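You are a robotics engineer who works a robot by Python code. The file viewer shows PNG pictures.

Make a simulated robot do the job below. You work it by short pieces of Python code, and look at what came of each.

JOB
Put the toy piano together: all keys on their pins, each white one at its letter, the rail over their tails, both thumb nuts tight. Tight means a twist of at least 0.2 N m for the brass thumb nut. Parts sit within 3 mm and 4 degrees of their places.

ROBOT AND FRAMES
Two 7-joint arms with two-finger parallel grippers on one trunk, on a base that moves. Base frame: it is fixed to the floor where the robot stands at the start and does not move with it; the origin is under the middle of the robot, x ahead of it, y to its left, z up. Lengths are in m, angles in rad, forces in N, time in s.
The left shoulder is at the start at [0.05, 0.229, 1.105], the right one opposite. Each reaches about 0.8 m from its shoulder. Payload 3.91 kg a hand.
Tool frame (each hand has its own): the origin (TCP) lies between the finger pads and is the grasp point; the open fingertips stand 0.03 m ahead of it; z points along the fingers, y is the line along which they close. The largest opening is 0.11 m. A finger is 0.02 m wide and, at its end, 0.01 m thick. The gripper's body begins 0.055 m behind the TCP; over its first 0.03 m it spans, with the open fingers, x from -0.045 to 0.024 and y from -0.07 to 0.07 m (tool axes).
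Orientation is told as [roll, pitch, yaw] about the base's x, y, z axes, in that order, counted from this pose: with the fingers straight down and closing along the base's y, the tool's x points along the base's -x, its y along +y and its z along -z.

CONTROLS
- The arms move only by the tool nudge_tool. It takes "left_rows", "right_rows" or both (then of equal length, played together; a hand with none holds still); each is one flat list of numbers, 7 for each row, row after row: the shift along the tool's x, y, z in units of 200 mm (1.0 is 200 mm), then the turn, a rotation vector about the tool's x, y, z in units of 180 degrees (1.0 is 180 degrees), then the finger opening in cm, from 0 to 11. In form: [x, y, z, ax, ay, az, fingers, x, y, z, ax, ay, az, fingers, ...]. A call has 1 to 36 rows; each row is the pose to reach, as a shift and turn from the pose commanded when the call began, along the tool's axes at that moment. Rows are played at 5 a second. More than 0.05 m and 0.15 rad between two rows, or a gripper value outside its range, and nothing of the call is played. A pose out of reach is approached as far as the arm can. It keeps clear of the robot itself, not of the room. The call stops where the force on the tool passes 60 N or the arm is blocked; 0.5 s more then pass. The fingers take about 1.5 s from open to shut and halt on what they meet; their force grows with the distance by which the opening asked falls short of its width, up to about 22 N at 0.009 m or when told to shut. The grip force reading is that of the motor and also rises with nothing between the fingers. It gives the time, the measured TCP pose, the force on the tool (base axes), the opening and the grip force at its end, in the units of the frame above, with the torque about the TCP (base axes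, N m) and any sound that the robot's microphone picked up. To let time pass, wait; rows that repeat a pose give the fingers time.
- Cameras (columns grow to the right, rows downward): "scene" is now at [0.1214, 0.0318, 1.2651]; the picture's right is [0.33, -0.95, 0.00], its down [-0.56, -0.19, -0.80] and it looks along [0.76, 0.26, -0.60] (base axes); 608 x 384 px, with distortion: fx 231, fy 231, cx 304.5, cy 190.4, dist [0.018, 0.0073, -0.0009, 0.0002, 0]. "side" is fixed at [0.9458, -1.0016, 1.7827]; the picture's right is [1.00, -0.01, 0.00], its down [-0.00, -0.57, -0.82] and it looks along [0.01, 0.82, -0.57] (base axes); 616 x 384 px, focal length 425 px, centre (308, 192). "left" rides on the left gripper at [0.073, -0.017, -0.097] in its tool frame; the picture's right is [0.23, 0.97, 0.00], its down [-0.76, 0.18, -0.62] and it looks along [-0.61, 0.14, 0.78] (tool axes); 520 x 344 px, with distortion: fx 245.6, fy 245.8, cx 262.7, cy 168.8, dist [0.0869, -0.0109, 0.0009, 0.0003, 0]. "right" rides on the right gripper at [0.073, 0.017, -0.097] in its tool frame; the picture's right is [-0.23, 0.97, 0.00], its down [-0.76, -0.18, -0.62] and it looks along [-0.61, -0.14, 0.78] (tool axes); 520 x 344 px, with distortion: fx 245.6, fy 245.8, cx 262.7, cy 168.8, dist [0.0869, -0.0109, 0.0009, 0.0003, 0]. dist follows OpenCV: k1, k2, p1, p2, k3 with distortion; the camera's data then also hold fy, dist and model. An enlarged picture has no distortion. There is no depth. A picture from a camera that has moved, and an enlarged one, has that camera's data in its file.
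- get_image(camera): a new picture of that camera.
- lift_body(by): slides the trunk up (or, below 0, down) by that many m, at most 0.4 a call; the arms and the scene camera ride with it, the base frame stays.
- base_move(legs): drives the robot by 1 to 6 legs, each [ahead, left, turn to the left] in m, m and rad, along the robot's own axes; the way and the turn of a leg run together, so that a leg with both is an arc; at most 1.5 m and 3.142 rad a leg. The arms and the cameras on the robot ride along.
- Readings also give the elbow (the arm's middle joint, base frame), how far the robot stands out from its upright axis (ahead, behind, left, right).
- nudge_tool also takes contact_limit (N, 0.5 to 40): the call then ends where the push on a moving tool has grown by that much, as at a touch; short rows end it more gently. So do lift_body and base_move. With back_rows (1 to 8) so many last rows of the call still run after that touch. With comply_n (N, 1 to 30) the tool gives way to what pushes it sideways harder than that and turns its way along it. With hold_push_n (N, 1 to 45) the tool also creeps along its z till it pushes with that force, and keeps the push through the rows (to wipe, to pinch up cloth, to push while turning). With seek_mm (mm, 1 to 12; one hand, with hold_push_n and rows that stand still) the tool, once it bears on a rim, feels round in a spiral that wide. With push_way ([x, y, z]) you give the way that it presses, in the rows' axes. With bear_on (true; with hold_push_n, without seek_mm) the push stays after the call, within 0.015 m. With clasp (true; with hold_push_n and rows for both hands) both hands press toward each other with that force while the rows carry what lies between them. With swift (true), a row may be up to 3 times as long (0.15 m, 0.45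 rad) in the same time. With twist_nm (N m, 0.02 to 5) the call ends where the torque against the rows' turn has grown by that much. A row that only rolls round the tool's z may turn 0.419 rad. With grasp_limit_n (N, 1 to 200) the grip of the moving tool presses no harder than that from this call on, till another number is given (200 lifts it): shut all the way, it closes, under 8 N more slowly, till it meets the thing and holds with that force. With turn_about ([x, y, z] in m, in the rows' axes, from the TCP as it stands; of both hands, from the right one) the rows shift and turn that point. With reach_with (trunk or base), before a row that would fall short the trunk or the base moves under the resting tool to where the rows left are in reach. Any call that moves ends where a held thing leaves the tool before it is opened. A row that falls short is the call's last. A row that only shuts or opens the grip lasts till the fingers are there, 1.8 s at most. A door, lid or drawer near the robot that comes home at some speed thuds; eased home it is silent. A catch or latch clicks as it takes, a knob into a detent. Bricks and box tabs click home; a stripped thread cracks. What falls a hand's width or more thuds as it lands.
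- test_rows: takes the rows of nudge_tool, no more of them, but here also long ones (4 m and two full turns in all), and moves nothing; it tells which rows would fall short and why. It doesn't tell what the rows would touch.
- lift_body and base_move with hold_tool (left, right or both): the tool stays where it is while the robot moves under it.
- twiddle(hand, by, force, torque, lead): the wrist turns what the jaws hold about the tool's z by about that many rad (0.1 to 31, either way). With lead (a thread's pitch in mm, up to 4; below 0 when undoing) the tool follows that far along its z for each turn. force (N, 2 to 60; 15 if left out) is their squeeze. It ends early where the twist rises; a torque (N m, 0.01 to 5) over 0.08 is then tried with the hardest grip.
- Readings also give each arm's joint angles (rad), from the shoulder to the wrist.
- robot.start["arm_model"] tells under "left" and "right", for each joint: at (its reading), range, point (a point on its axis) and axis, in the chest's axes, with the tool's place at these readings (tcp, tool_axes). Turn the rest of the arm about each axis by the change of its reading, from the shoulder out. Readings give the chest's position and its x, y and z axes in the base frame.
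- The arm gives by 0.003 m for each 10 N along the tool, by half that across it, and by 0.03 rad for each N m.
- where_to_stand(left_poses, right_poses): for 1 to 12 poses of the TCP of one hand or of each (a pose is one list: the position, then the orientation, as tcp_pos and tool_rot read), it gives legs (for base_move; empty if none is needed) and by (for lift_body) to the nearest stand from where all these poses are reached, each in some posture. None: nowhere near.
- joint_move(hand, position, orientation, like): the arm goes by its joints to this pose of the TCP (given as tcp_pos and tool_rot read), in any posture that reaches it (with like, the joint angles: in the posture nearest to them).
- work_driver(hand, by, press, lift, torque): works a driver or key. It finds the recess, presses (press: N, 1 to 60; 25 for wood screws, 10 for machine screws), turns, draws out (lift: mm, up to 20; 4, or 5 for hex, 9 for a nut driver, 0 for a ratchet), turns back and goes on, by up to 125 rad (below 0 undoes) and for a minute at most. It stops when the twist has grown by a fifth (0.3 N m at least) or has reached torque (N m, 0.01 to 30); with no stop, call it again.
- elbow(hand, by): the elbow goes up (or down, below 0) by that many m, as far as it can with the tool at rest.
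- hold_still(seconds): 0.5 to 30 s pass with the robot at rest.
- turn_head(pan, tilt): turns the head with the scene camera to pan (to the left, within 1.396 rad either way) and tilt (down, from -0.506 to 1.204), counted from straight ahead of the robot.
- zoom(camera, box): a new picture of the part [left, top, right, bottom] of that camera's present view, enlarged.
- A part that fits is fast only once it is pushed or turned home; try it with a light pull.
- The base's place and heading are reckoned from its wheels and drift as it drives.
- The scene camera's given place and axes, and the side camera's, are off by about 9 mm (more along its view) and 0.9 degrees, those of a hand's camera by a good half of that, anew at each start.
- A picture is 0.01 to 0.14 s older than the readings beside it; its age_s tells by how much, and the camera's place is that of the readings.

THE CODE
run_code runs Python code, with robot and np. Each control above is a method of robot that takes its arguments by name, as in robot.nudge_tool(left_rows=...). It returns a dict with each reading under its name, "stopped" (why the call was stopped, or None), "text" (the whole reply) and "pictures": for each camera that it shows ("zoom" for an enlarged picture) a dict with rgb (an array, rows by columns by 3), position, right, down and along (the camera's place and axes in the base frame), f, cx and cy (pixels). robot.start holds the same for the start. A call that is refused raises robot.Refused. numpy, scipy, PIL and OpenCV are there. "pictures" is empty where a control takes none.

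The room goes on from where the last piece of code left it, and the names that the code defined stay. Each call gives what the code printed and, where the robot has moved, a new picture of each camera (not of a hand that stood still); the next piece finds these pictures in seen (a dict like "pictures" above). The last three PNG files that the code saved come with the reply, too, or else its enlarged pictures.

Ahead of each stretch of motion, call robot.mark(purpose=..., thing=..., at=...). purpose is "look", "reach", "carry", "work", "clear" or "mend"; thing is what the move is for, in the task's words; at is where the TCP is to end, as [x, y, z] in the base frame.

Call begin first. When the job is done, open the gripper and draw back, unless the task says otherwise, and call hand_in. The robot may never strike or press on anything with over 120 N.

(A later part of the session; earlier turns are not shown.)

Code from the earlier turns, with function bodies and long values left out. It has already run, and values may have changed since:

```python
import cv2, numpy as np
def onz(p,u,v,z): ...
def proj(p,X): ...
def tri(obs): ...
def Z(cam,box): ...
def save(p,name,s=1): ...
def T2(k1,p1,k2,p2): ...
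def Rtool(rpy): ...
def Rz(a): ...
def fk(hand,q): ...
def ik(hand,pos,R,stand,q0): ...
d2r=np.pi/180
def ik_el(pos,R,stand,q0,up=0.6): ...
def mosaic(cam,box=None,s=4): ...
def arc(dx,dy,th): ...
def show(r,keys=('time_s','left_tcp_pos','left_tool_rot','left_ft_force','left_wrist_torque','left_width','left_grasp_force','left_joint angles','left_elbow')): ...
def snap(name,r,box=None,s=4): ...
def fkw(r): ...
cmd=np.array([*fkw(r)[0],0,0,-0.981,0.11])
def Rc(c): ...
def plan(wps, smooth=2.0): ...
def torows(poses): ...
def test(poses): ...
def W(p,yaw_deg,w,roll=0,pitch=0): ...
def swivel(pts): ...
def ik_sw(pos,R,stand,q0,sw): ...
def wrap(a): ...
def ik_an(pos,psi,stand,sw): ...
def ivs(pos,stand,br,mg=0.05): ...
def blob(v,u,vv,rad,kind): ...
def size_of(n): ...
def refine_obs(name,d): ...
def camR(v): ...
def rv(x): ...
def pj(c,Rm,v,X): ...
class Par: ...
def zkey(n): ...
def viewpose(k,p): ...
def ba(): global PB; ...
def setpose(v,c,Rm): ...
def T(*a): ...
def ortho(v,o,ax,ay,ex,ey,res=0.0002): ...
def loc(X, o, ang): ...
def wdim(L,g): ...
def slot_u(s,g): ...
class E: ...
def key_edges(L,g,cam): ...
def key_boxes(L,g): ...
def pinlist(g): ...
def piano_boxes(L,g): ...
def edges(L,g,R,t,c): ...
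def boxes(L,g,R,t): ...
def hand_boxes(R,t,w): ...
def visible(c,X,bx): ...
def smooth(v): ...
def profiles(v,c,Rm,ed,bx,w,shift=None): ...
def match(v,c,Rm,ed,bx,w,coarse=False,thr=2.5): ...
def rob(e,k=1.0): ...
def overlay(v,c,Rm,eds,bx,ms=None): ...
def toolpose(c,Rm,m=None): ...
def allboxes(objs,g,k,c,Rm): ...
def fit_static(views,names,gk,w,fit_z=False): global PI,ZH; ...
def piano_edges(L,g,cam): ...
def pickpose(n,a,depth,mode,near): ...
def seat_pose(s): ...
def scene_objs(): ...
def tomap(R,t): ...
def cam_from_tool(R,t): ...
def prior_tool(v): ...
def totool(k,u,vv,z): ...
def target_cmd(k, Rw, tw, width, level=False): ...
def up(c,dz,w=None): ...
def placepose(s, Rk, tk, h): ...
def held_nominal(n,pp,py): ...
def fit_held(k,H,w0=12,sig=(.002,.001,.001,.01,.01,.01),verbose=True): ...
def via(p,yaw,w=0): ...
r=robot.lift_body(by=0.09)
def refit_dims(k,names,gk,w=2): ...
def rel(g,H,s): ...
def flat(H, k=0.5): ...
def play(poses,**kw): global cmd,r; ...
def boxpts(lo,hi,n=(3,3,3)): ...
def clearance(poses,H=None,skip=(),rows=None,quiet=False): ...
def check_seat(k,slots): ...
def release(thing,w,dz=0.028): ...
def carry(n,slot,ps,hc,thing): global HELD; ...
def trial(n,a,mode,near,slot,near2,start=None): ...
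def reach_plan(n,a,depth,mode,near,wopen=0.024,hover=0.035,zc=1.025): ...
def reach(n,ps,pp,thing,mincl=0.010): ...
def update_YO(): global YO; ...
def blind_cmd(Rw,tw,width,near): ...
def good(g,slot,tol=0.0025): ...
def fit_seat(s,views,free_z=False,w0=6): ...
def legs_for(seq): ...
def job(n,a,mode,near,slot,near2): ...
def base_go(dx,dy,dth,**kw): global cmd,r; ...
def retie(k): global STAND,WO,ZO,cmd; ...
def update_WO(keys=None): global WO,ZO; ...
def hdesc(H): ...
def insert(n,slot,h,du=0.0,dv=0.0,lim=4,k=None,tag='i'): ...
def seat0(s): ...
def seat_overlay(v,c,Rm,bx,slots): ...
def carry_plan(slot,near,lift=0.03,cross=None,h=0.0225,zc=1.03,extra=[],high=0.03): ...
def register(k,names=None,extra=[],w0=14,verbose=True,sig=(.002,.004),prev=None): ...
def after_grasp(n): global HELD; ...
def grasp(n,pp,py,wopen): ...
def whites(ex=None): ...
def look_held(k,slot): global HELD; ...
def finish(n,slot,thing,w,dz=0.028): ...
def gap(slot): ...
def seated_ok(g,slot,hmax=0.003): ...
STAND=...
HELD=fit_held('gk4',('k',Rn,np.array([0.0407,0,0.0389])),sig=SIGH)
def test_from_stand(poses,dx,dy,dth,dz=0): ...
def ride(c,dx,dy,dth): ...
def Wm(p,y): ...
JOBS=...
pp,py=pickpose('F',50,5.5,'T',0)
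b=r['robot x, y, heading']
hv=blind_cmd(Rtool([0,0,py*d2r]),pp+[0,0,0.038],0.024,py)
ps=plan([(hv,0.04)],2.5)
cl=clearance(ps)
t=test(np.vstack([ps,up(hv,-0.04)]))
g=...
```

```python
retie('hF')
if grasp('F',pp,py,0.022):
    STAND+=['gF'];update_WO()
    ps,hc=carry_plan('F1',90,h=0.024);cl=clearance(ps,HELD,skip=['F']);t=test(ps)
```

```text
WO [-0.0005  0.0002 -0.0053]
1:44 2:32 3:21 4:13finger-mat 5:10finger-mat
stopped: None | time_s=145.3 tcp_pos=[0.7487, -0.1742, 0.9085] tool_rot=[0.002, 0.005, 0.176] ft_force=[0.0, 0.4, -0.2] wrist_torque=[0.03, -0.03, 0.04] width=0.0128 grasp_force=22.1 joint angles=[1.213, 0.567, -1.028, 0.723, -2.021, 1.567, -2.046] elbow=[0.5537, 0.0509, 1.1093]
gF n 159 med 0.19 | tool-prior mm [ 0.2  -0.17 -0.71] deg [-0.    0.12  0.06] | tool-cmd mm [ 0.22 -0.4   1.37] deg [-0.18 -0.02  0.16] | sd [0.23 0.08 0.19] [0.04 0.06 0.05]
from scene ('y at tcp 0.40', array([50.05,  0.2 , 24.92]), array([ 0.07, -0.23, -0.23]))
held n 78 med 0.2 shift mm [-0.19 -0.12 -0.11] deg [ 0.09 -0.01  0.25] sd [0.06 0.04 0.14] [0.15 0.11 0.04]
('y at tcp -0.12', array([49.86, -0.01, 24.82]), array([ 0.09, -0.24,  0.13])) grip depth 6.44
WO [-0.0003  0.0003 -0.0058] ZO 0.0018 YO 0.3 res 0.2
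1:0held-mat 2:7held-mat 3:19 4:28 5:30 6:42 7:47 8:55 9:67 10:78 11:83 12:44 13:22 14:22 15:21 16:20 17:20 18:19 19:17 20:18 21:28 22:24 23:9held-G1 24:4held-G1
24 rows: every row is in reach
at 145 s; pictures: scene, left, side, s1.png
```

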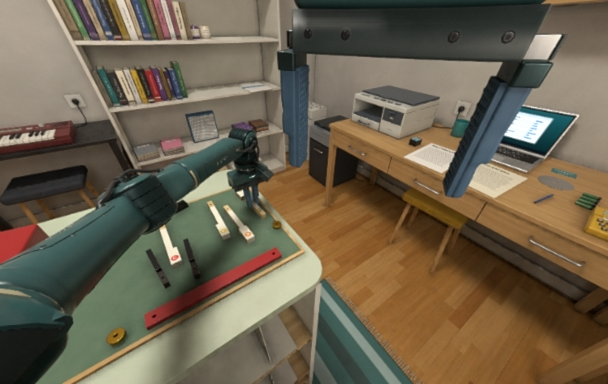

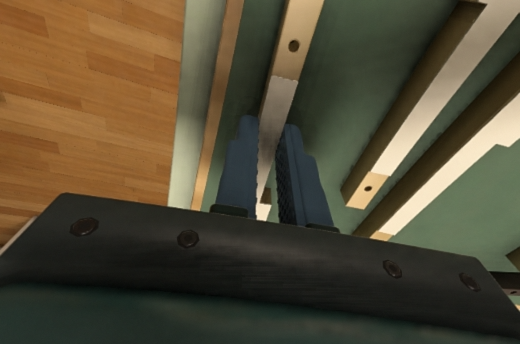

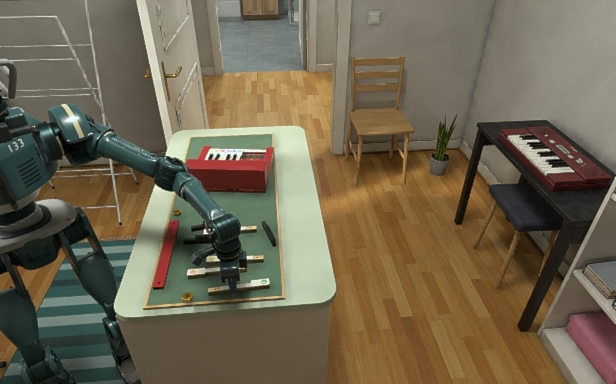

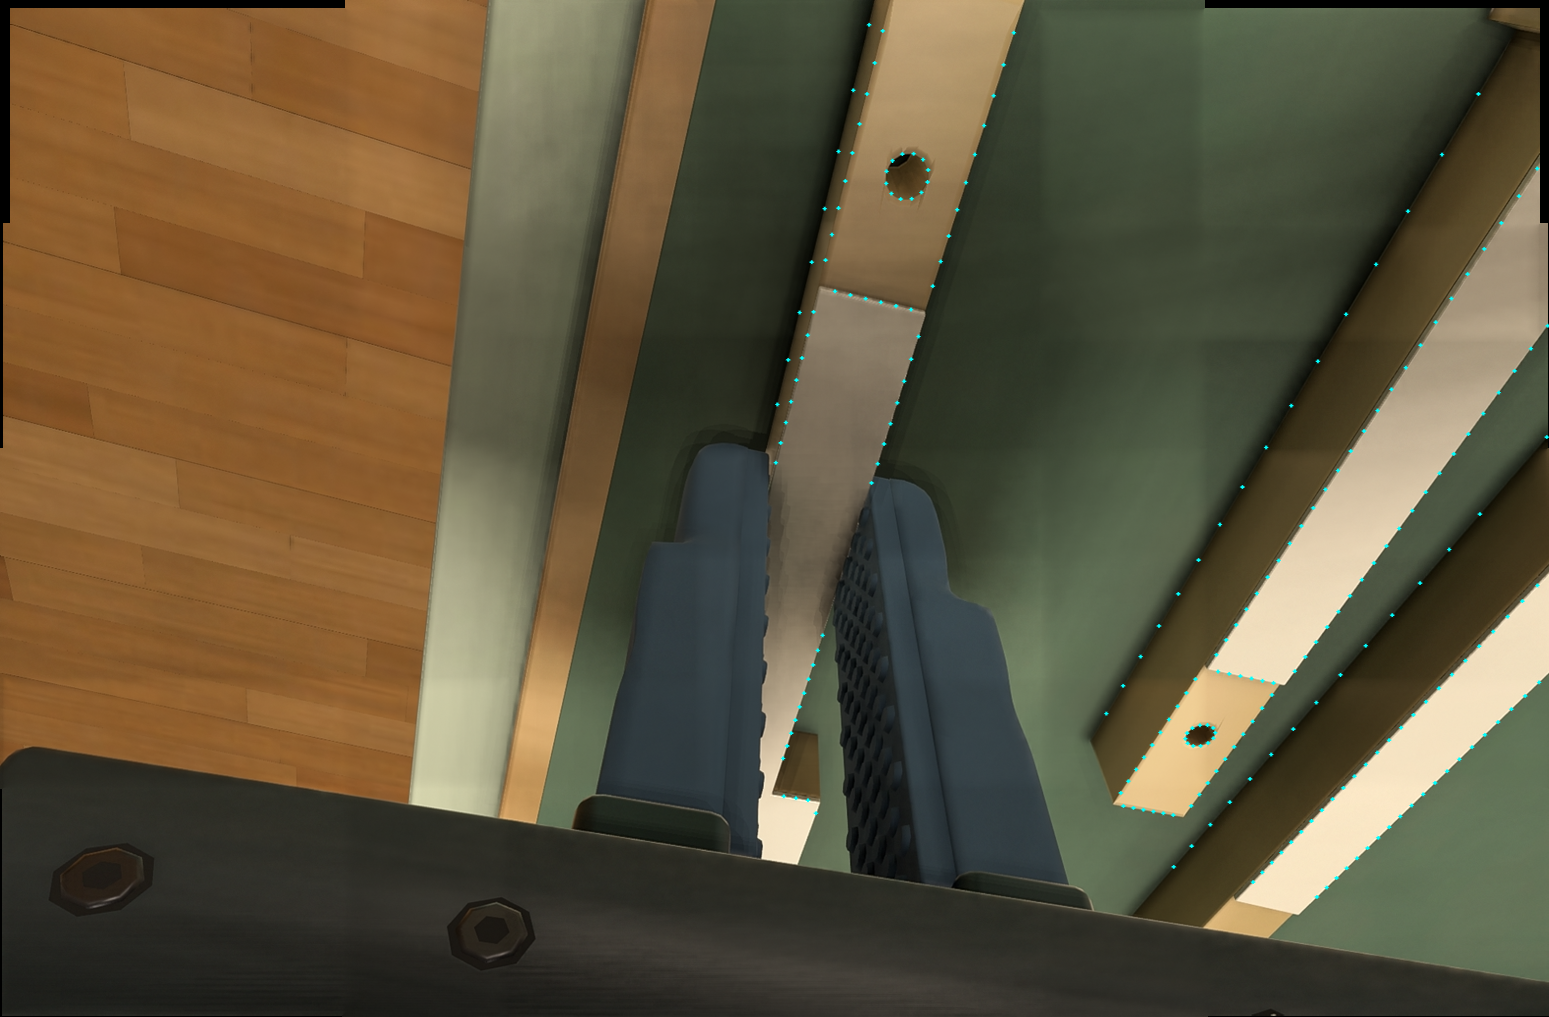

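```python
g=carry('F','F1',ps,hc,'white key F')
fit_seat('G1',['pF'])
```

```text
stopped: None | time_s=151.2 tcp_pos=[0.691, 0.4652, 0.9516] tool_rot=[0.002, 0.0, 1.541] ft_force=[-0.3, 0.8, -0.9] wrist_torque=[-0.03, 0.04, -0.03] width=0.0127 grasp_force=22.4 joint angles=[1.047, 2.021, -1.658, 1.155, -1.108, 1.169, -1.73] elbow=[0.4139, 0.4134, 1.251]
held n 76 med 0.17 shift mm [ 0.03  0.03 -0.05] deg [0.11 0.09 0.04] sd [0.06 0.04 0.14] [0.15 0.11 0.04]
pF n 475 med 0.19 | tool-prior mm [ 1.   -0.85 -0.55] deg [-0.02 -0.02  0.17] | tool-cmd mm [ 0.59 -0.01  1.32] deg [ 0.27 -0.04  0.19] | sd [0.04 0.05 0.04] [0.02 0.01 0.01]
key vs seat: hole mm [ 0.44  0.1  23.44] front pin [ 0.76  0.09 23.82] deg [ 0.17 -0.14 -0.14]
('y at tcp -0.09', array([49.89,  0.06, 24.69]), array([ 0.21, -0.15,  0.17]))
G1 n 70 med 0.31 hole u,v [0.35 0.44] front u 0.52
at 151 s; pictures: scene, left, side, s1.png
```

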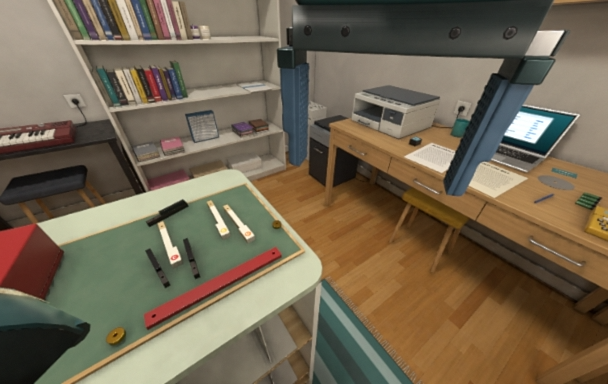

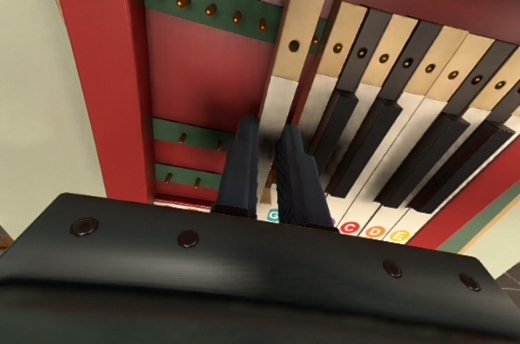

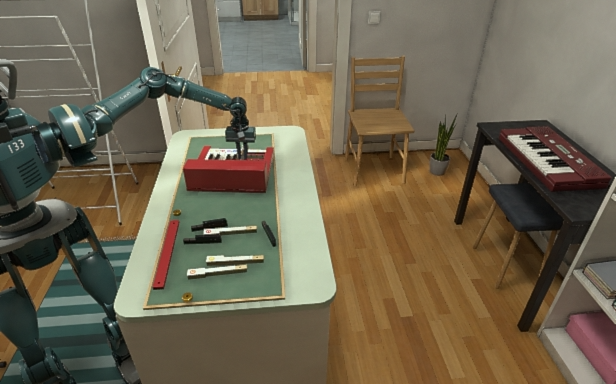

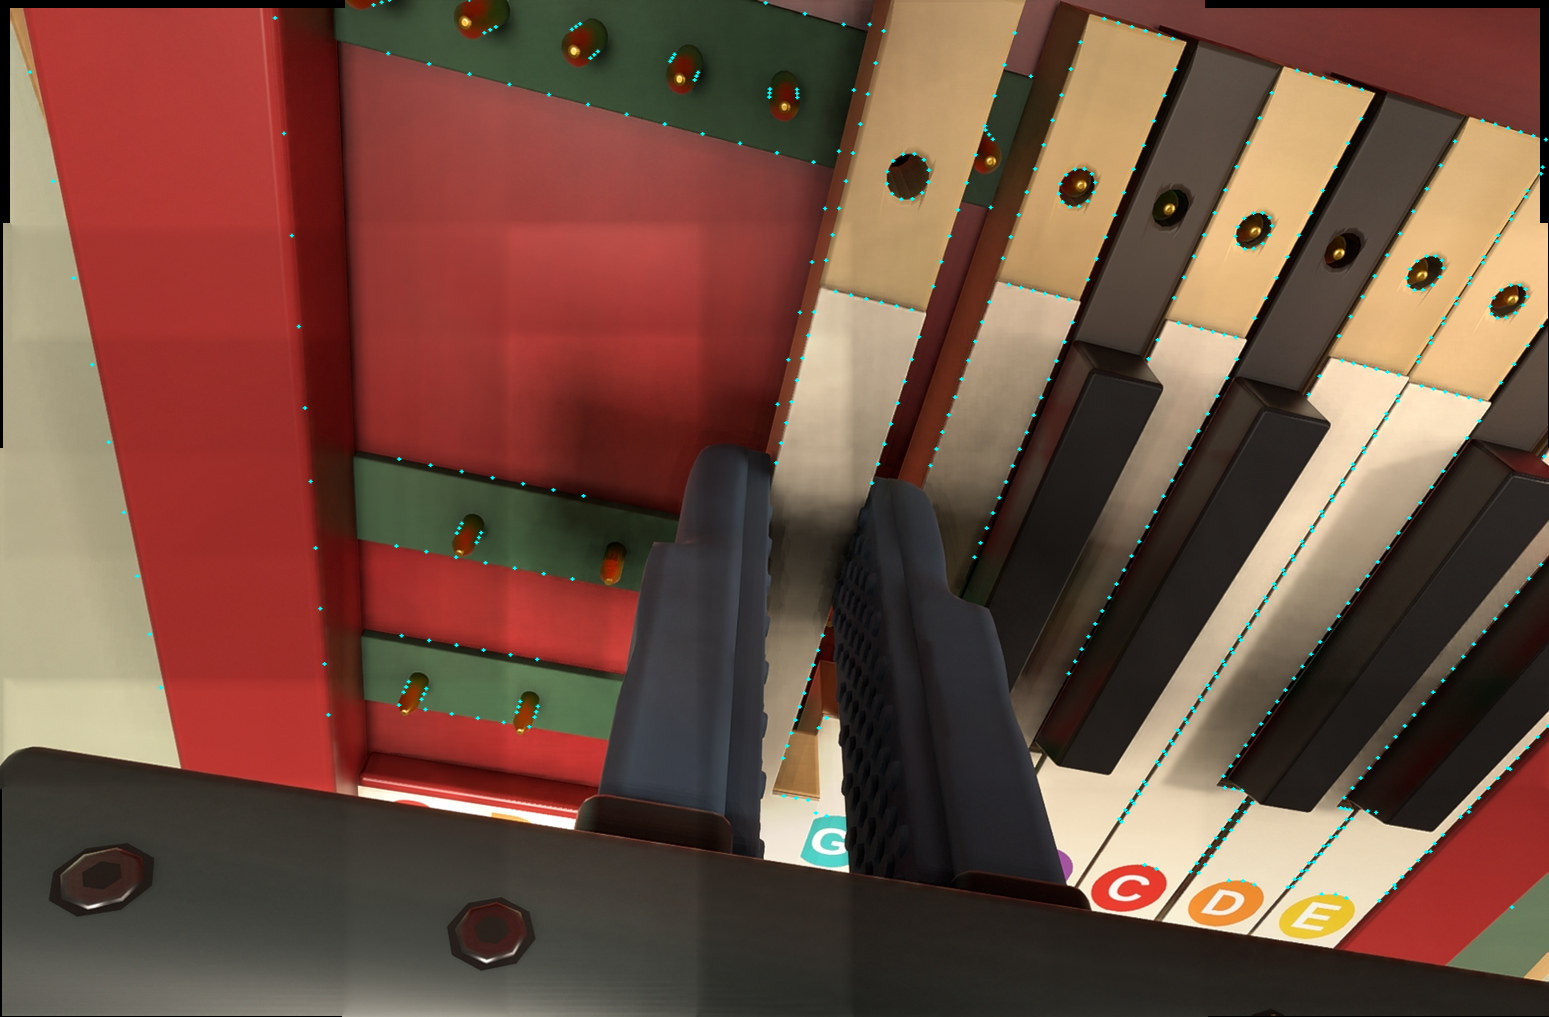

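```python
STAND.append('pF');update_WO()
g=insert('F','F1',0.0012,du=0.00025)
if seated_ok(g,'F1'):
    finish('F','F1','white key F',0.0162);update_WO()
    ps,pp,py=reach_plan('Ea',55,4.0,'T',180)
    if reach('Ea',ps,pp,'white key E'):
        if grasp('Ea',pp,py,0.022):
            STAND+=['hEa'];update_WO()
            ps,hc=carry_plan('E1',90,h=0.023);cl=clearance(ps,HELD,skip=['Ea']);t=test(ps)
```

```text
WO [-0.0001  0.0009 -0.0066] ZO 0.0016 YO 0.31 res 0.21
stopped: None | time_s=153.0 tcp_pos=[0.6904, 0.4638, 0.9295] tool_rot=[0.004, 0.009, 1.539] ft_force=[-1.3, -0.1, -0.3] wrist_torque=[-0.01, 0.02, 0.01] width=0.0127 grasp_force=21.9 joint angles=[1.072, 1.984, -1.737, 1.124, -1.072, 1.124, -1.754] elbow=[0.4232, 0.4087, 1.2427]
held n 77 med 0.14 shift mm [ 0.01  0.   -0.02] deg [-0.03  0.05  0.  ] sd [0.06 0.04 0.14] [0.16 0.11 0.04]
iF n 347 med 0.29 | tool-prior mm [0.03 0.63 0.12] deg [-0.1   0.02  0.01] | tool-cmd mm [0.12 0.65 1.65] deg [-0.01  0.03  0.06] | sd [0.04 0.05 0.04] [0.02 0.01 0.01]
key vs seat: hole mm [0.15 0.58 1.77] front pin [0.56 0.58 1.16] deg [-0.27  0.06 -0.19]
('y at tcp -0.09', array([49.9 ,  0.07, 24.62]), array([ 0.18, -0.09,  0.17]))
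stopped: None | time_s=154.3 tcp_pos=[0.691, 0.4655, 0.9582] tool_rot=[0.004, 0.009, 1.539] ft_force=[-0.2, 0.0, 0.3] wrist_torque=[0.02, -0.01, 0.04] width=0.0165 grasp_force=0.1 joint angles=[1.035, 2.023, -1.639, 1.141, -1.094, 1.19, -1.744] elbow=[0.4142, 0.4111, 1.2558]
rF n 469 med 0.2 | tool-prior mm [0.29 0.41 0.13] deg [ 0.03 -0.02  0.13] | tool-cmd mm [0.68 1.21 1.99] deg [0.01 0.   0.09] | sd [0.05 0.06 0.04] [0.02 0.01 0.01]
F1 n 74 med 0.07 hole u,v [0.31 0.32] front u 0.32 z hole 0.81 z front -0.74 sd 0.52
F1 n 92 med 0.11 hole u,v [0.26 0.36] front u 0.5
WO [-0.      0.0017 -0.0073] ZO 0.0017 YO 0.29 res 0.89
1:20 2:29 3:48 4:39 5:26 6:27 7:28 8:29 9:51 10:86 11:78 12:72 13:61 14:58 15:39 16:32 17:30
17 rows: every row is in reach
stopped: None | time_s=158.3 tcp_pos=[0.7471, -0.0607, 0.948] tool_rot=[-0.003, 0.002, -3.052] ft_force=[-0.5, 0.6, 0.6] wrist_torque=[0.01, 0.04, 0.01] width=0.0237 grasp_force=0.1 joint angles=[0.981, 0.92, -0.759, 1.215, -2.012, 1.735, 1.049] elbow=[0.5593, 0.172, 1.0968]
hEa n 246 med 0.26 | tool-prior mm [ 0.95  0.28 -0.83] deg [0.05 0.03 0.39] | tool-cmd mm [0.63 0.37 2.26] deg [0.19 0.   0.26] | sd [0.09 0.08 0.08] [0.03 0.03 0.01]
1:25 2:13finger-Da 3:8finger-Da 4:8finger-Da
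stopped: None | time_s=159.9 tcp_pos=[0.7468, -0.0602, 0.9116] tool_rot=[0.009, 0.003, -3.052] ft_force=[-0.7, 1.4, -0.5] wrist_torque=[0.07, -0.01, -0.03] width=0.0135 grasp_force=22.1 joint angles=[0.918, 0.911, -0.768, 1.194, -2.019, 1.646, 1.04] elbow=[0.5562, 0.1765, 1.0835]
gEa n 50 med 0.31 | tool-prior mm [ 0.17  0.26 -0.4 ] deg [ 0.   -0.05 -0.13] | tool-cmd mm [0.55 0.74 2.03] deg [-0.07 -0.13 -0.06] | sd [0.2  0.24 0.22] [0.07 0.09 0.04]
from scene ('y at tcp 0.24', array([54.99, -0.07, 26.93]), array([ 0.27, -0.12, -0.33]))
held n 73 med 0.15 shift mm [-0.12 -0.23  0.04] deg [-0.19  0.    0.27] sd [0.05 0.04 0.17] [0.18 0.14 0.04]
('y at tcp -0.23', array([54.87, -0.13, 26.96]), array([-0.19, -0.11,  0.11])) grip depth 4.2
WO [ 0.0001  0.0016 -0.007 ] ZO 0.0018 YO 0.27 res 0.82
1:0held-mat 2:6held-mat 3:19 4:32 5:27 6:42 7:59 8:76 9:87 10:44 11:20 12:19 13:19 14:18 15:18 16:17 17:14held-P 18:18 19:28 20:22 21:8held-F1 22:3held-F1
22 rows: every row is in reach
at 160 s; pictures: scene, left, side, s3.png, s2.png, s1.png
```

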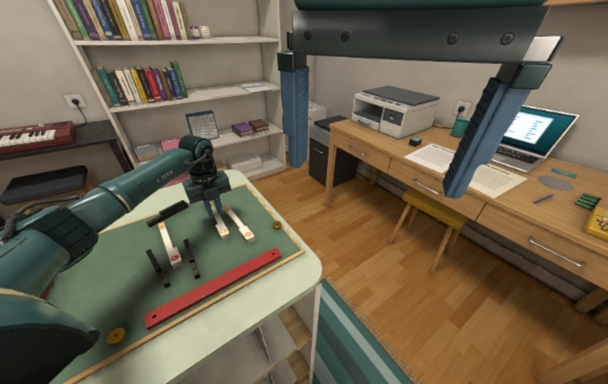

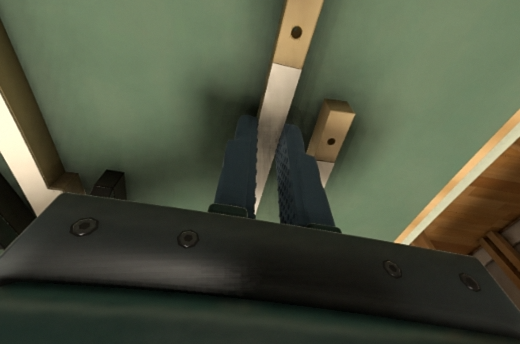

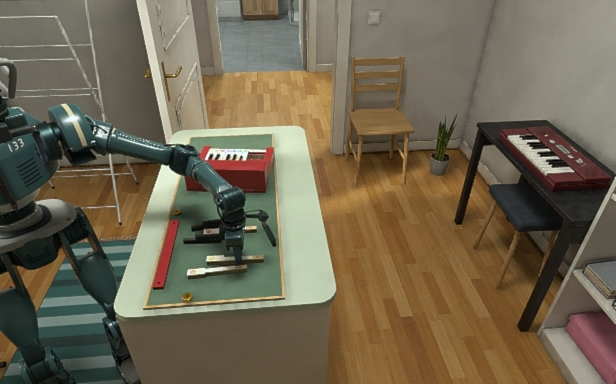

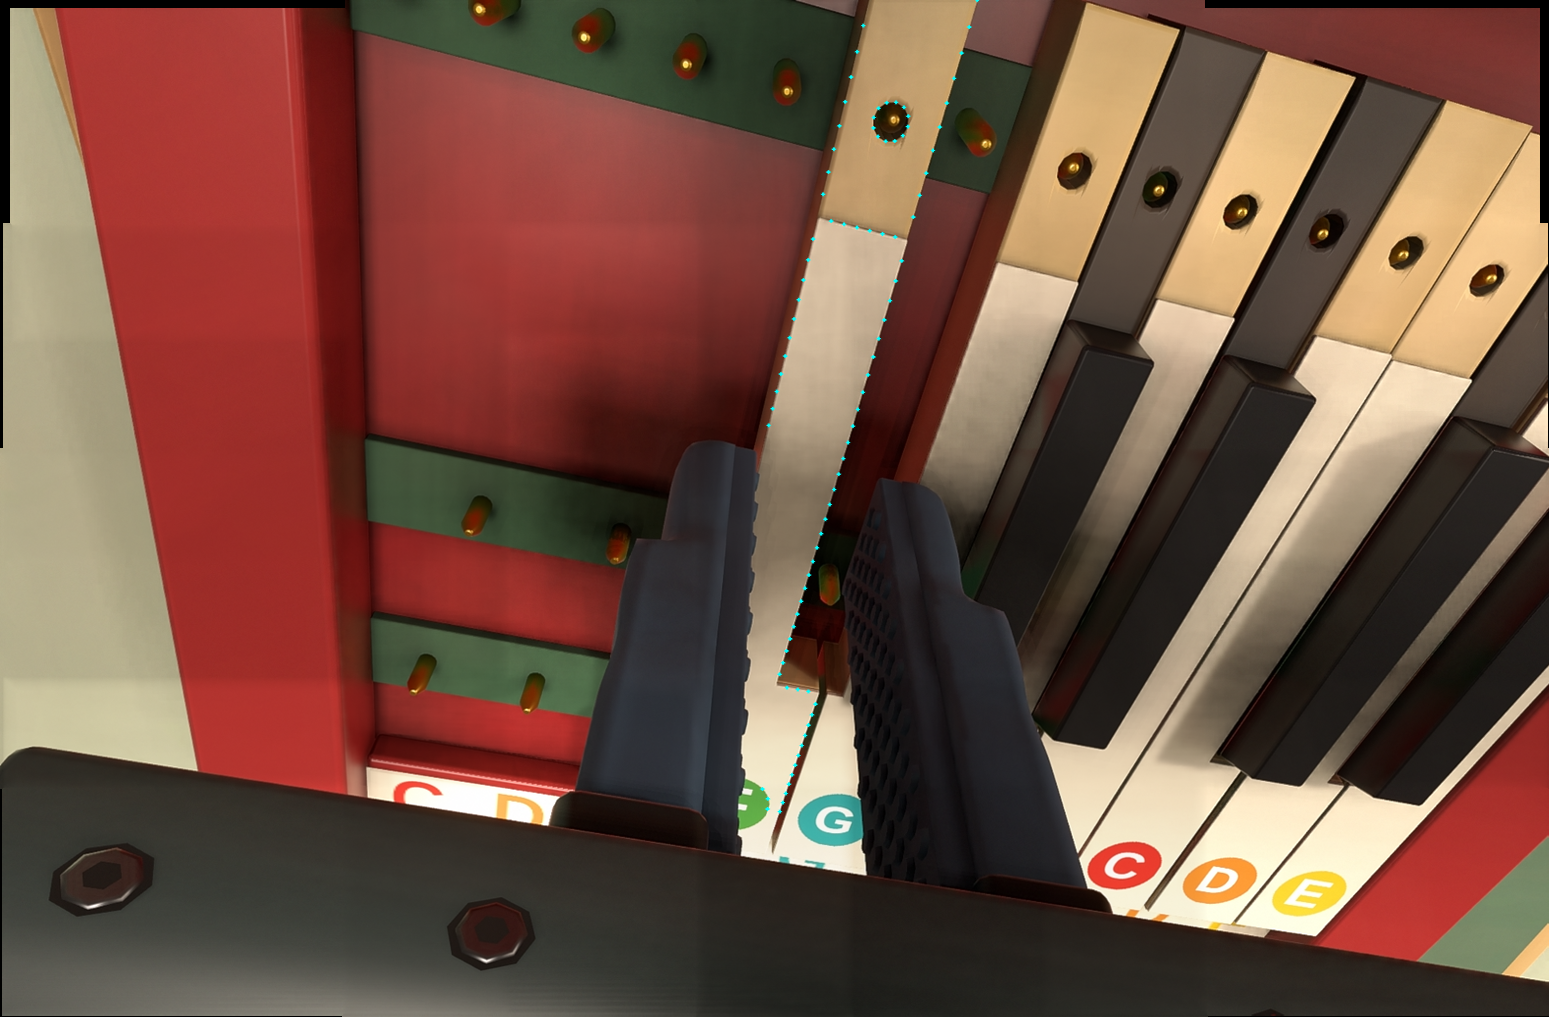

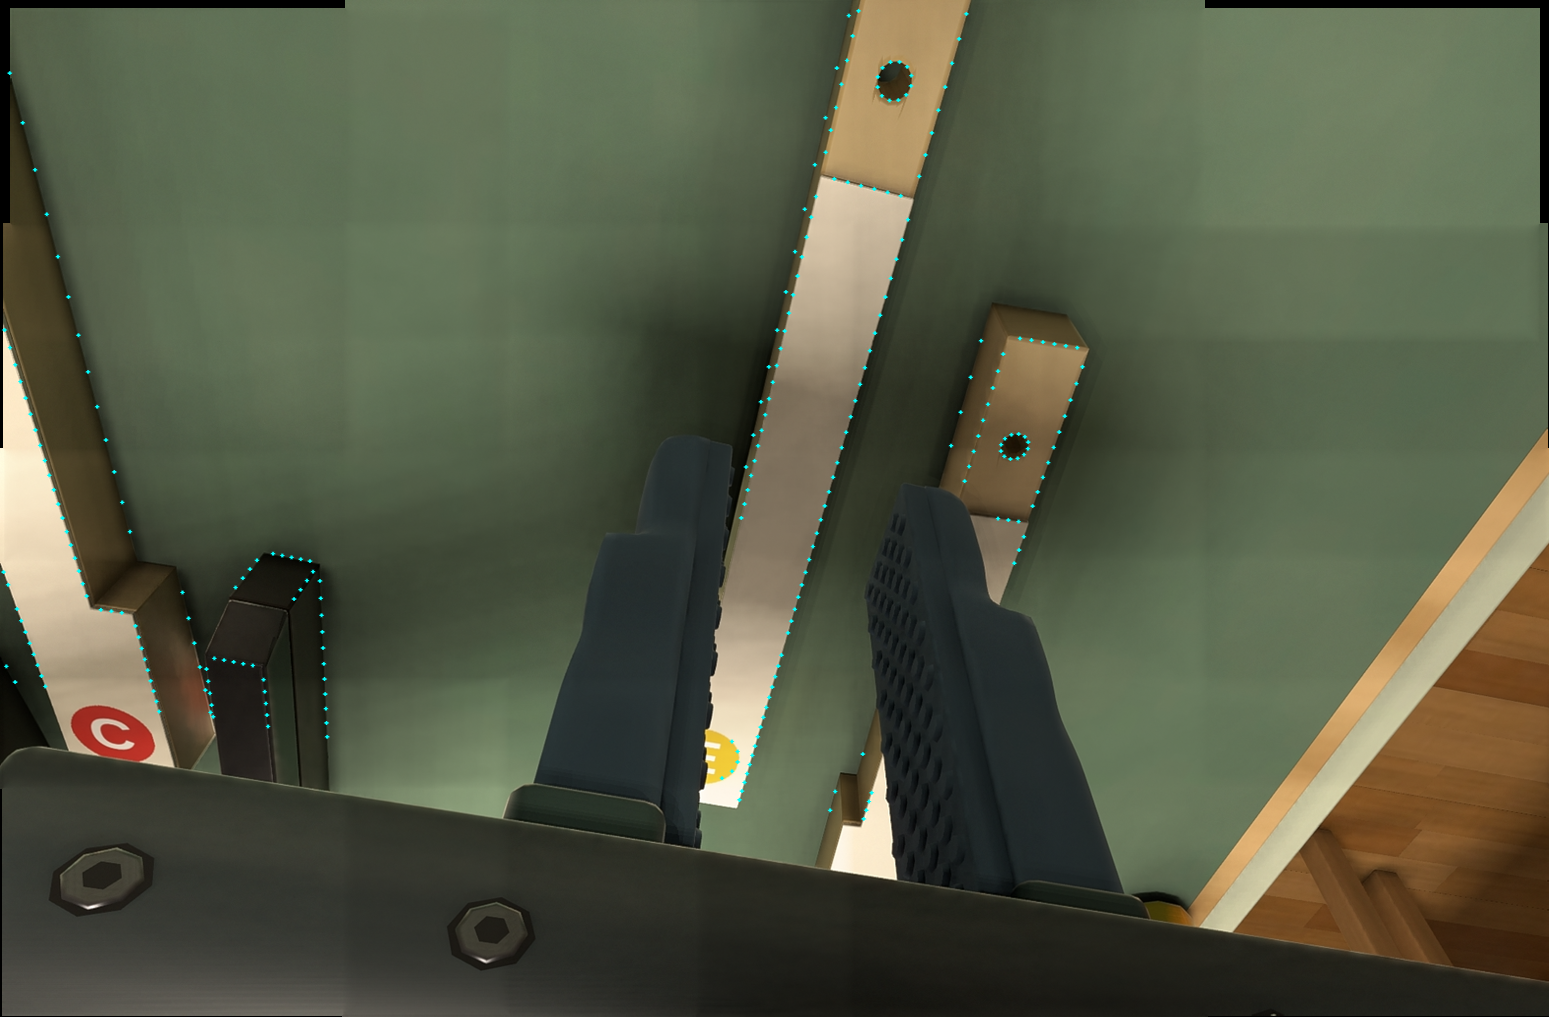

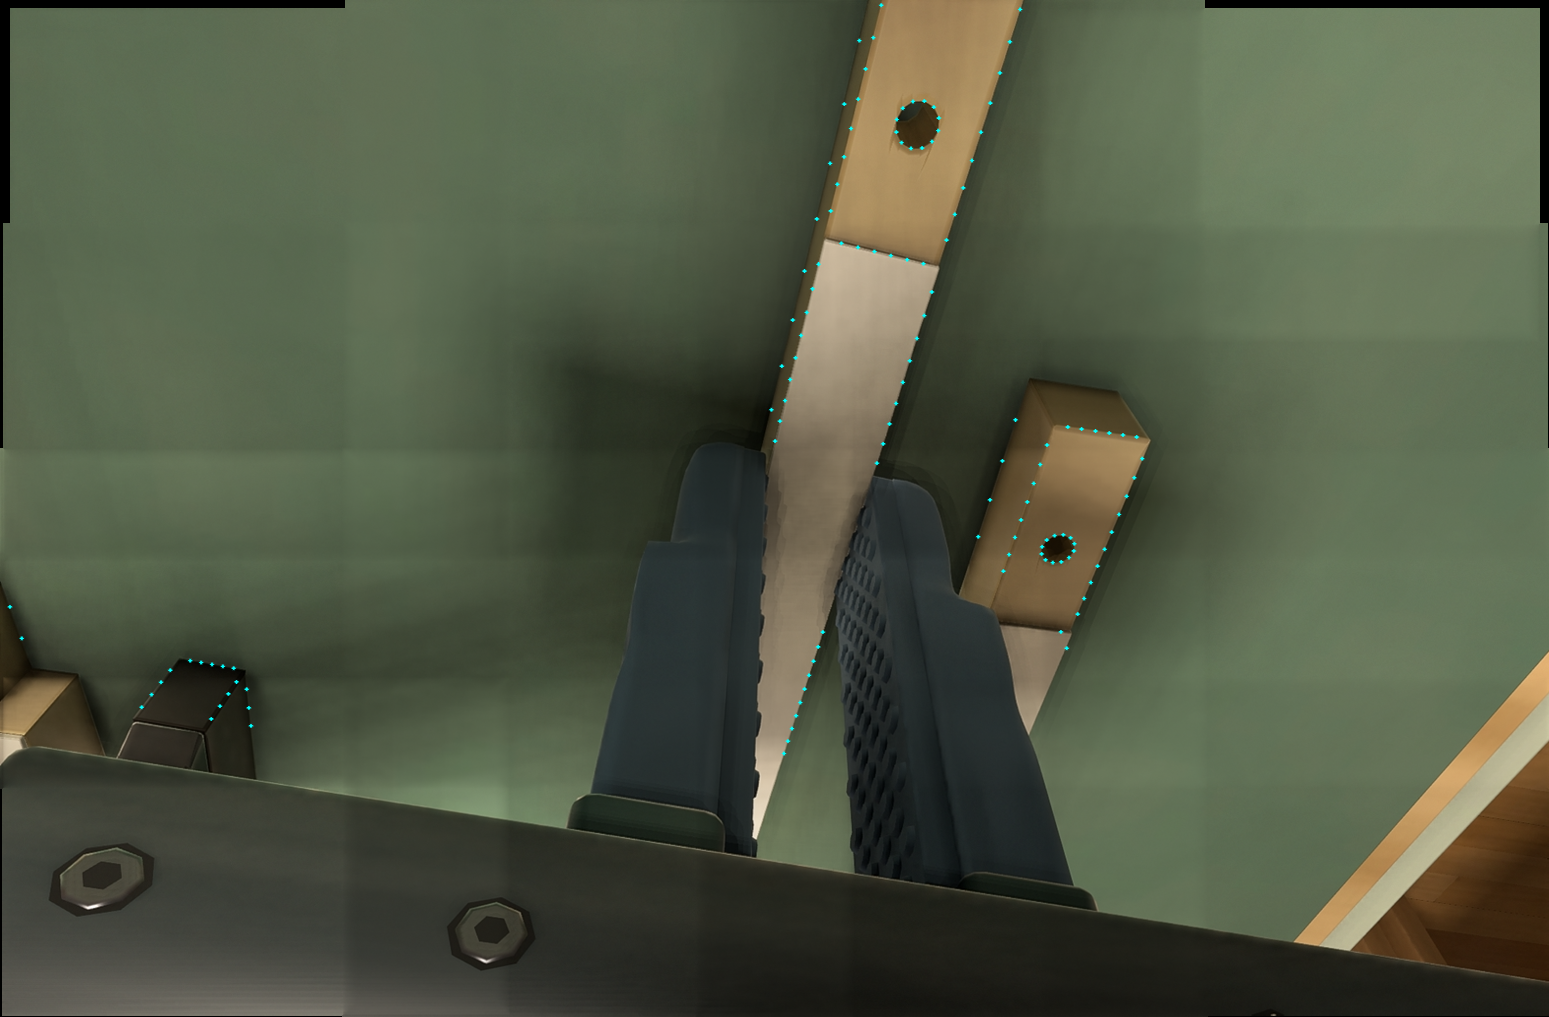

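```python
g=carry('Ea','E1',ps,hc,'white key E')
print(fit_seat('F1',['pEa']))
print(gap('E1'))
```

```text
stopped: None | time_s=164.6 tcp_pos=[0.7047, 0.4685, 0.9525] tool_rot=[-0.009, 0.005, 1.542] ft_force=[-0.1, 0.1, 0.2] wrist_torque=[0.0, -0.02, -0.02] width=0.0134 grasp_force=22.0 joint angles=[1.044, 1.976, -1.653, 1.07, -1.087, 1.182, -1.765] elbow=[0.4291, 0.4079, 1.245]
held n 61 med 0.18 shift mm [0.02 0.04 0.01] deg [0.28 0.01 0.02] sd [0.05 0.06 0.17] [0.16 0.14 0.07]
pEa n 440 med 0.19 | tool-prior mm [-0.86  0.26  0.3 ] deg [ 0.15 -0.09  0.25] | tool-cmd mm [-1.07  0.25  1.72] deg [ 0.11 -0.36  0.26] | sd [0.04 0.05 0.05] [0.02 0.01 0.01]
key vs seat: hole mm [-0.98  0.26 22.77] front pin [-0.91  0.26 23.04] deg [ 0.12 -0.63 -0.03]
('y at tcp -0.18', array([54.89, -0.07, 26.96]), array([ 0.08, -0.1 ,  0.12]))
F1 n 41 med 0.2 hole u,v [0.25 0.37] front u 0.44
None
Traceback (most recent call last):
  File "code76", line 3, in <module>
    print(gap('E1'))
          ~~~^^^^^^
  File "code63", line 17, in gap
    i=WS.index(slot[0]+slot[2]);o=[]
                       ~~~~^^^
IndexError: string index out of range
at 165 s; pictures: scene, left, side, s1.png
```

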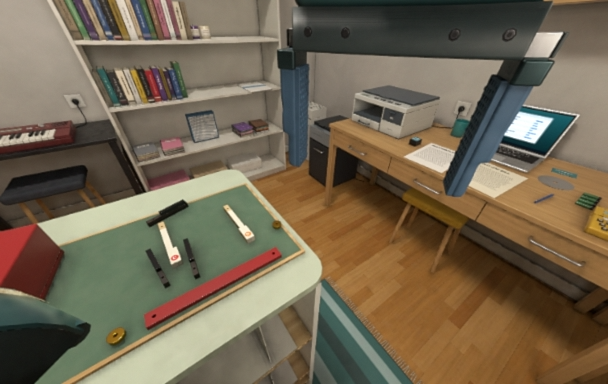

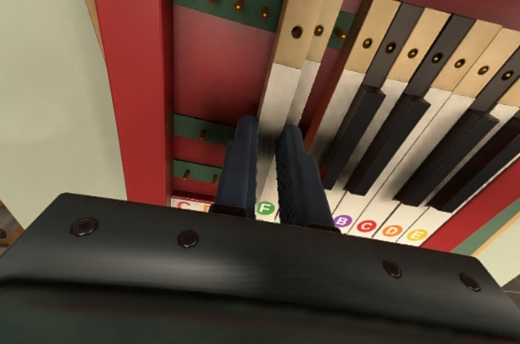

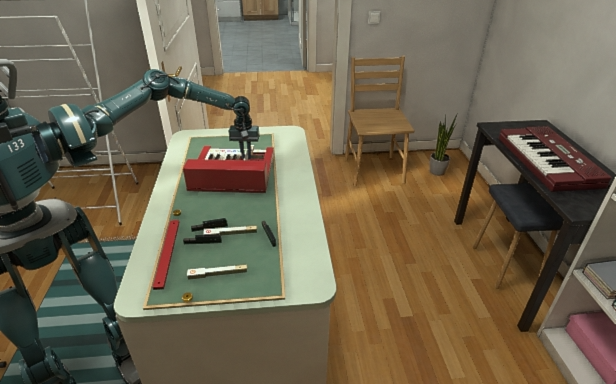

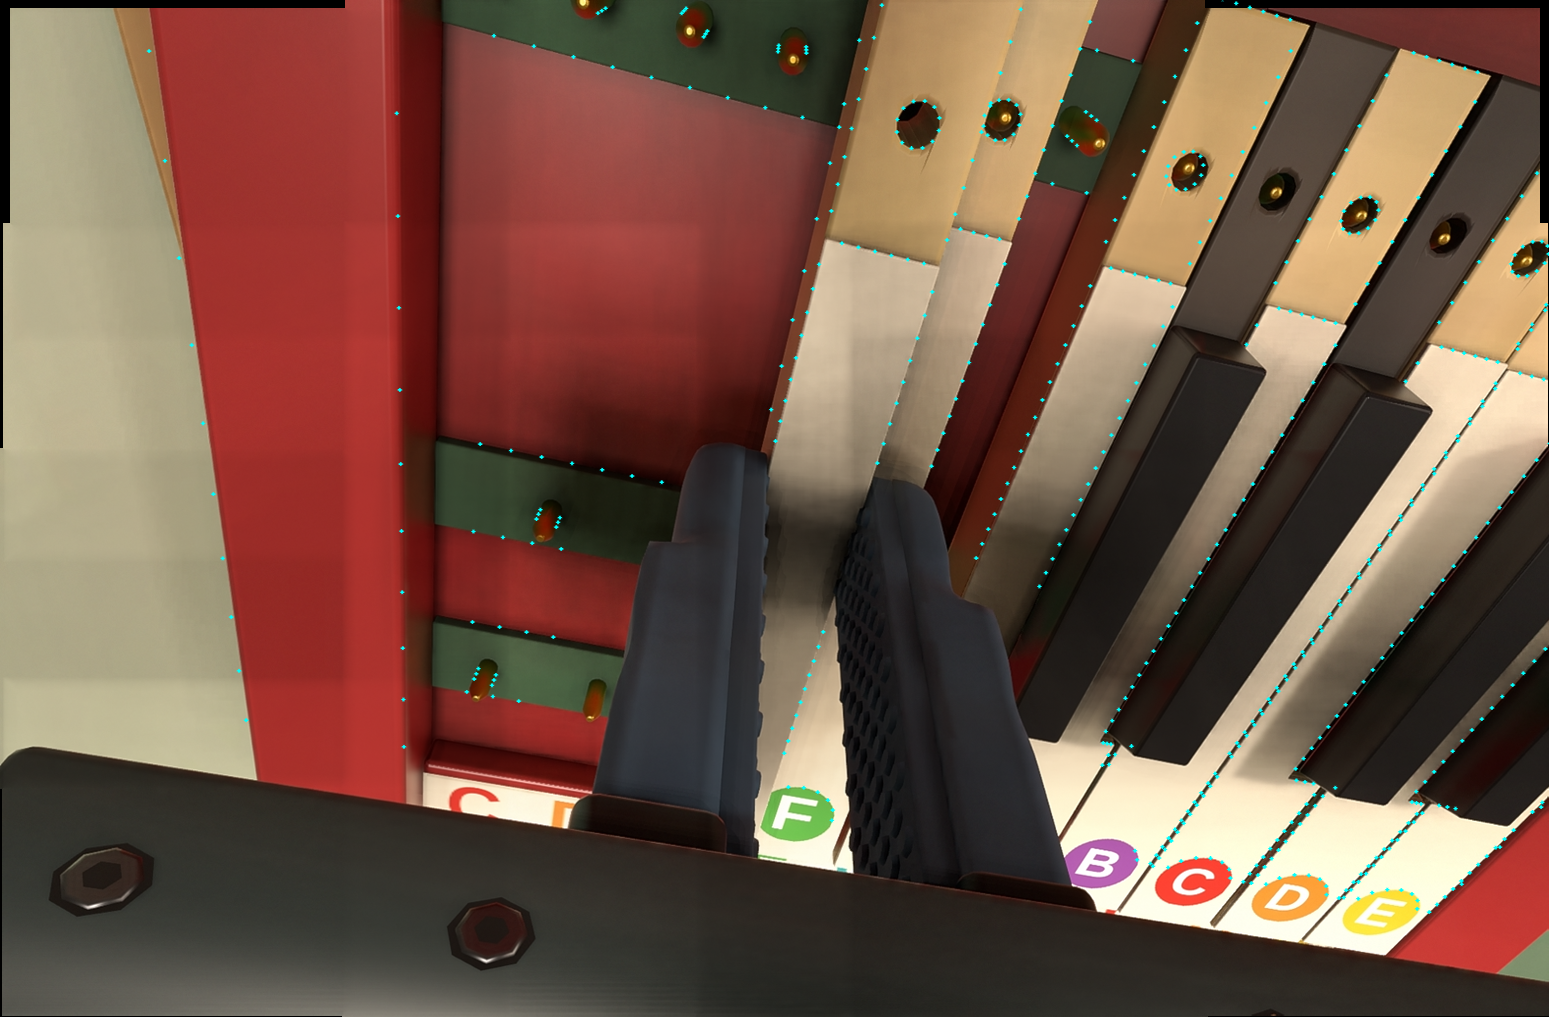

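```python
g=insert('Ea','E1',0.0068,du=0.0003)
print(seated_ok(g,'E1',0.009))
```

```text
stopped: None | time_s=166.2 tcp_pos=[0.7066, 0.4693, 0.9366] tool_rot=[0.005, 0.005, 1.541] ft_force=[-0.8, 0.7, -1.1] wrist_torque=[0.0, 0.03, -0.01] width=0.0134 grasp_force=22.0 joint angles=[1.054, 1.937, -1.705, 1.033, -1.058, 1.162, -1.784] elbow=[0.436, 0.4033, 1.2359]
held n 73 med 0.19 shift mm [-0.01 -0.02  0.04] deg [0.1  0.01 0.1 ] sd [0.05 0.04 0.17] [0.15 0.14 0.04]
iEa n 342 med 0.27 | tool-prior mm [-0.03 -0.12 -0.  ] deg [-0.03 -0.04  0.12] | tool-cmd mm [-0.82  0.13  1.59] deg [ 0.01 -0.32  0.22] | sd [0.04 0.05 0.05] [0.02 0.01 0.01]
key vs seat: hole mm [ 0.49 -0.17  6.77] front pin [ 0.58 -0.17  6.54] deg [-0.1   0.04 -0.04]
('y at tcp -0.20', array([54.88,  0.  , 26.99]), array([ 0.18, -0.09,  0.22]))
True
at 166 s; pictures: scene, left, side, s1.png
```

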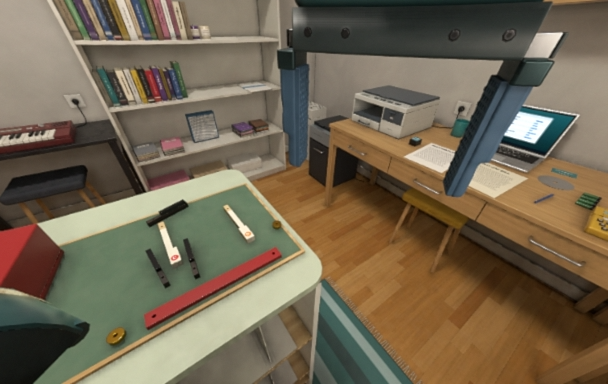

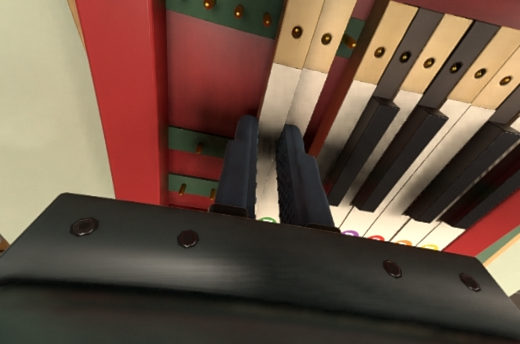

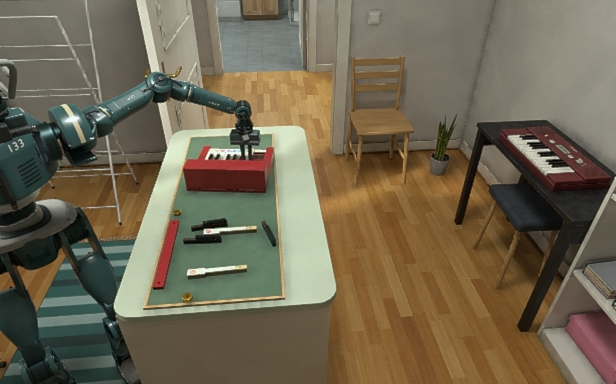

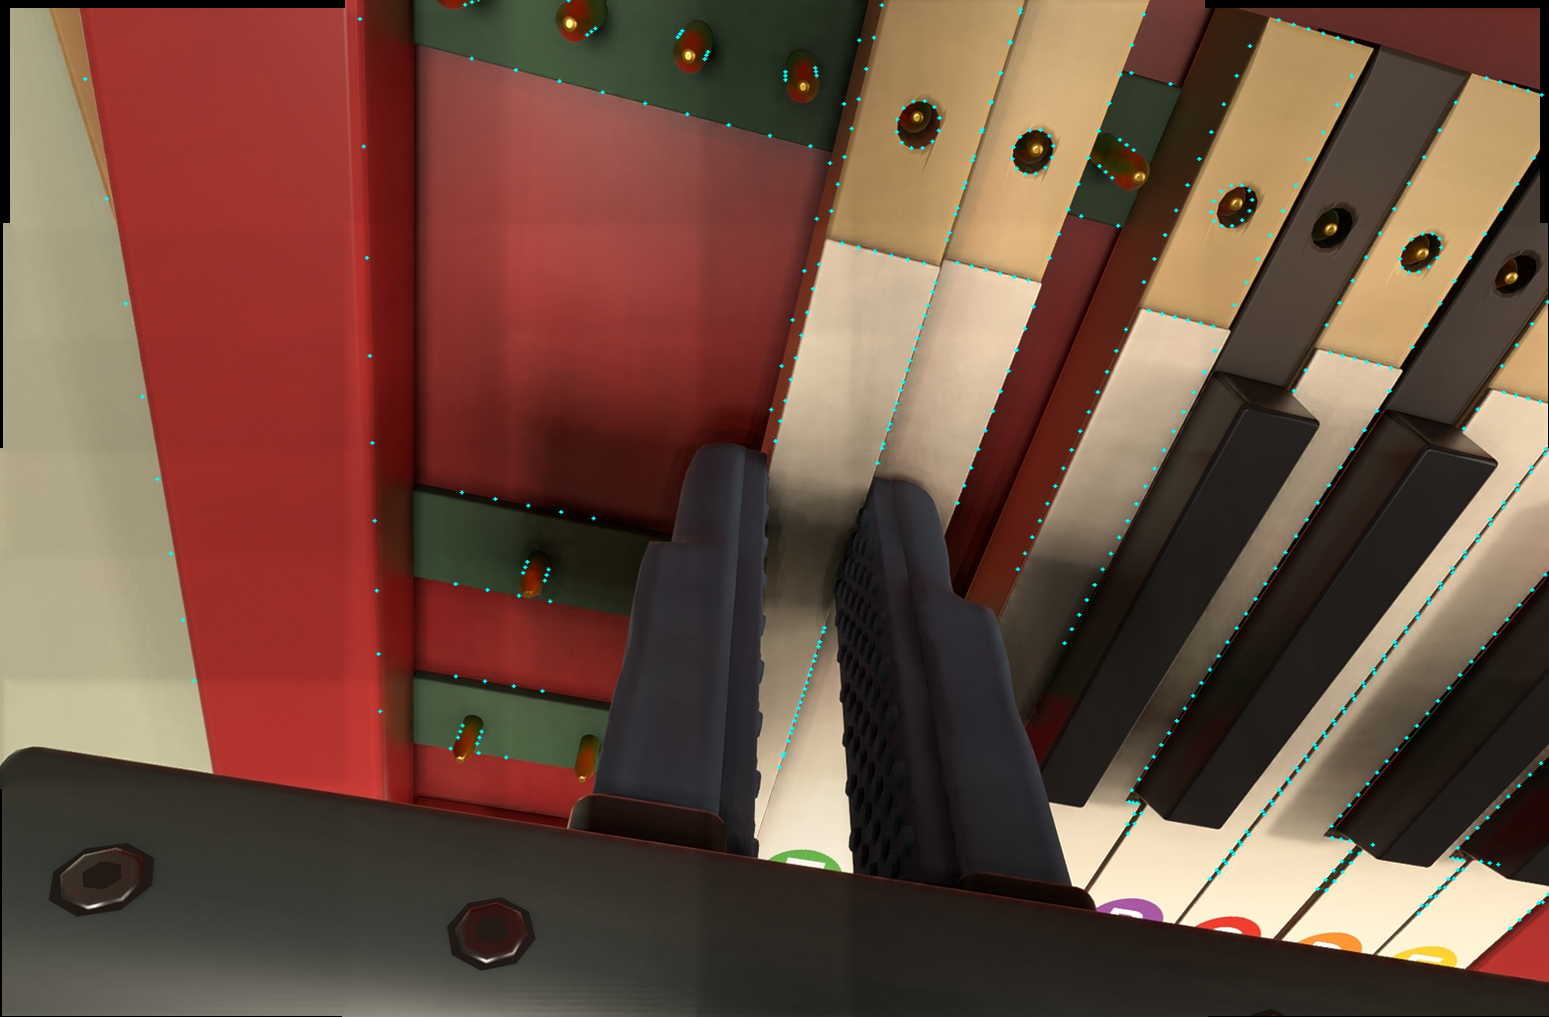

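```python
finish('Ea','E1','white key E',0.017)
```

```text
stopped: None | time_s=167.6 tcp_pos=[0.706, 0.4699, 0.9651] tool_rot=[0.005, 0.005, 1.541] ft_force=[-0.9, 0.2, 0.5] wrist_torque=[-0.02, -0.01, -0.02] width=0.0166 grasp_force=0.0 joint angles=[1.019, 1.976, -1.604, 1.049, -1.087, 1.229, -1.773] elbow=[0.426, 0.403, 1.2492]
rEa n 587 med 0.22 | tool-prior mm [-0.08  0.75  0.52] deg [ 0.03 -0.05  0.17] | tool-cmd mm [-0.63  1.12  2.43] deg [ 0.03 -0.35  0.23] | sd [0.04 0.05 0.04] [0.02 0.01 0.01]
E1 n 80 med 0.08 hole u,v [-0.37 -0.55] front u -0.49 z hole 1.1 z front -0.58 sd 0.57
E1 n 80 med 0.11 hole u,v [-0.45 -0.48] front u -0.31
at 168 s; pictures: scene, left, side, s3.png
```

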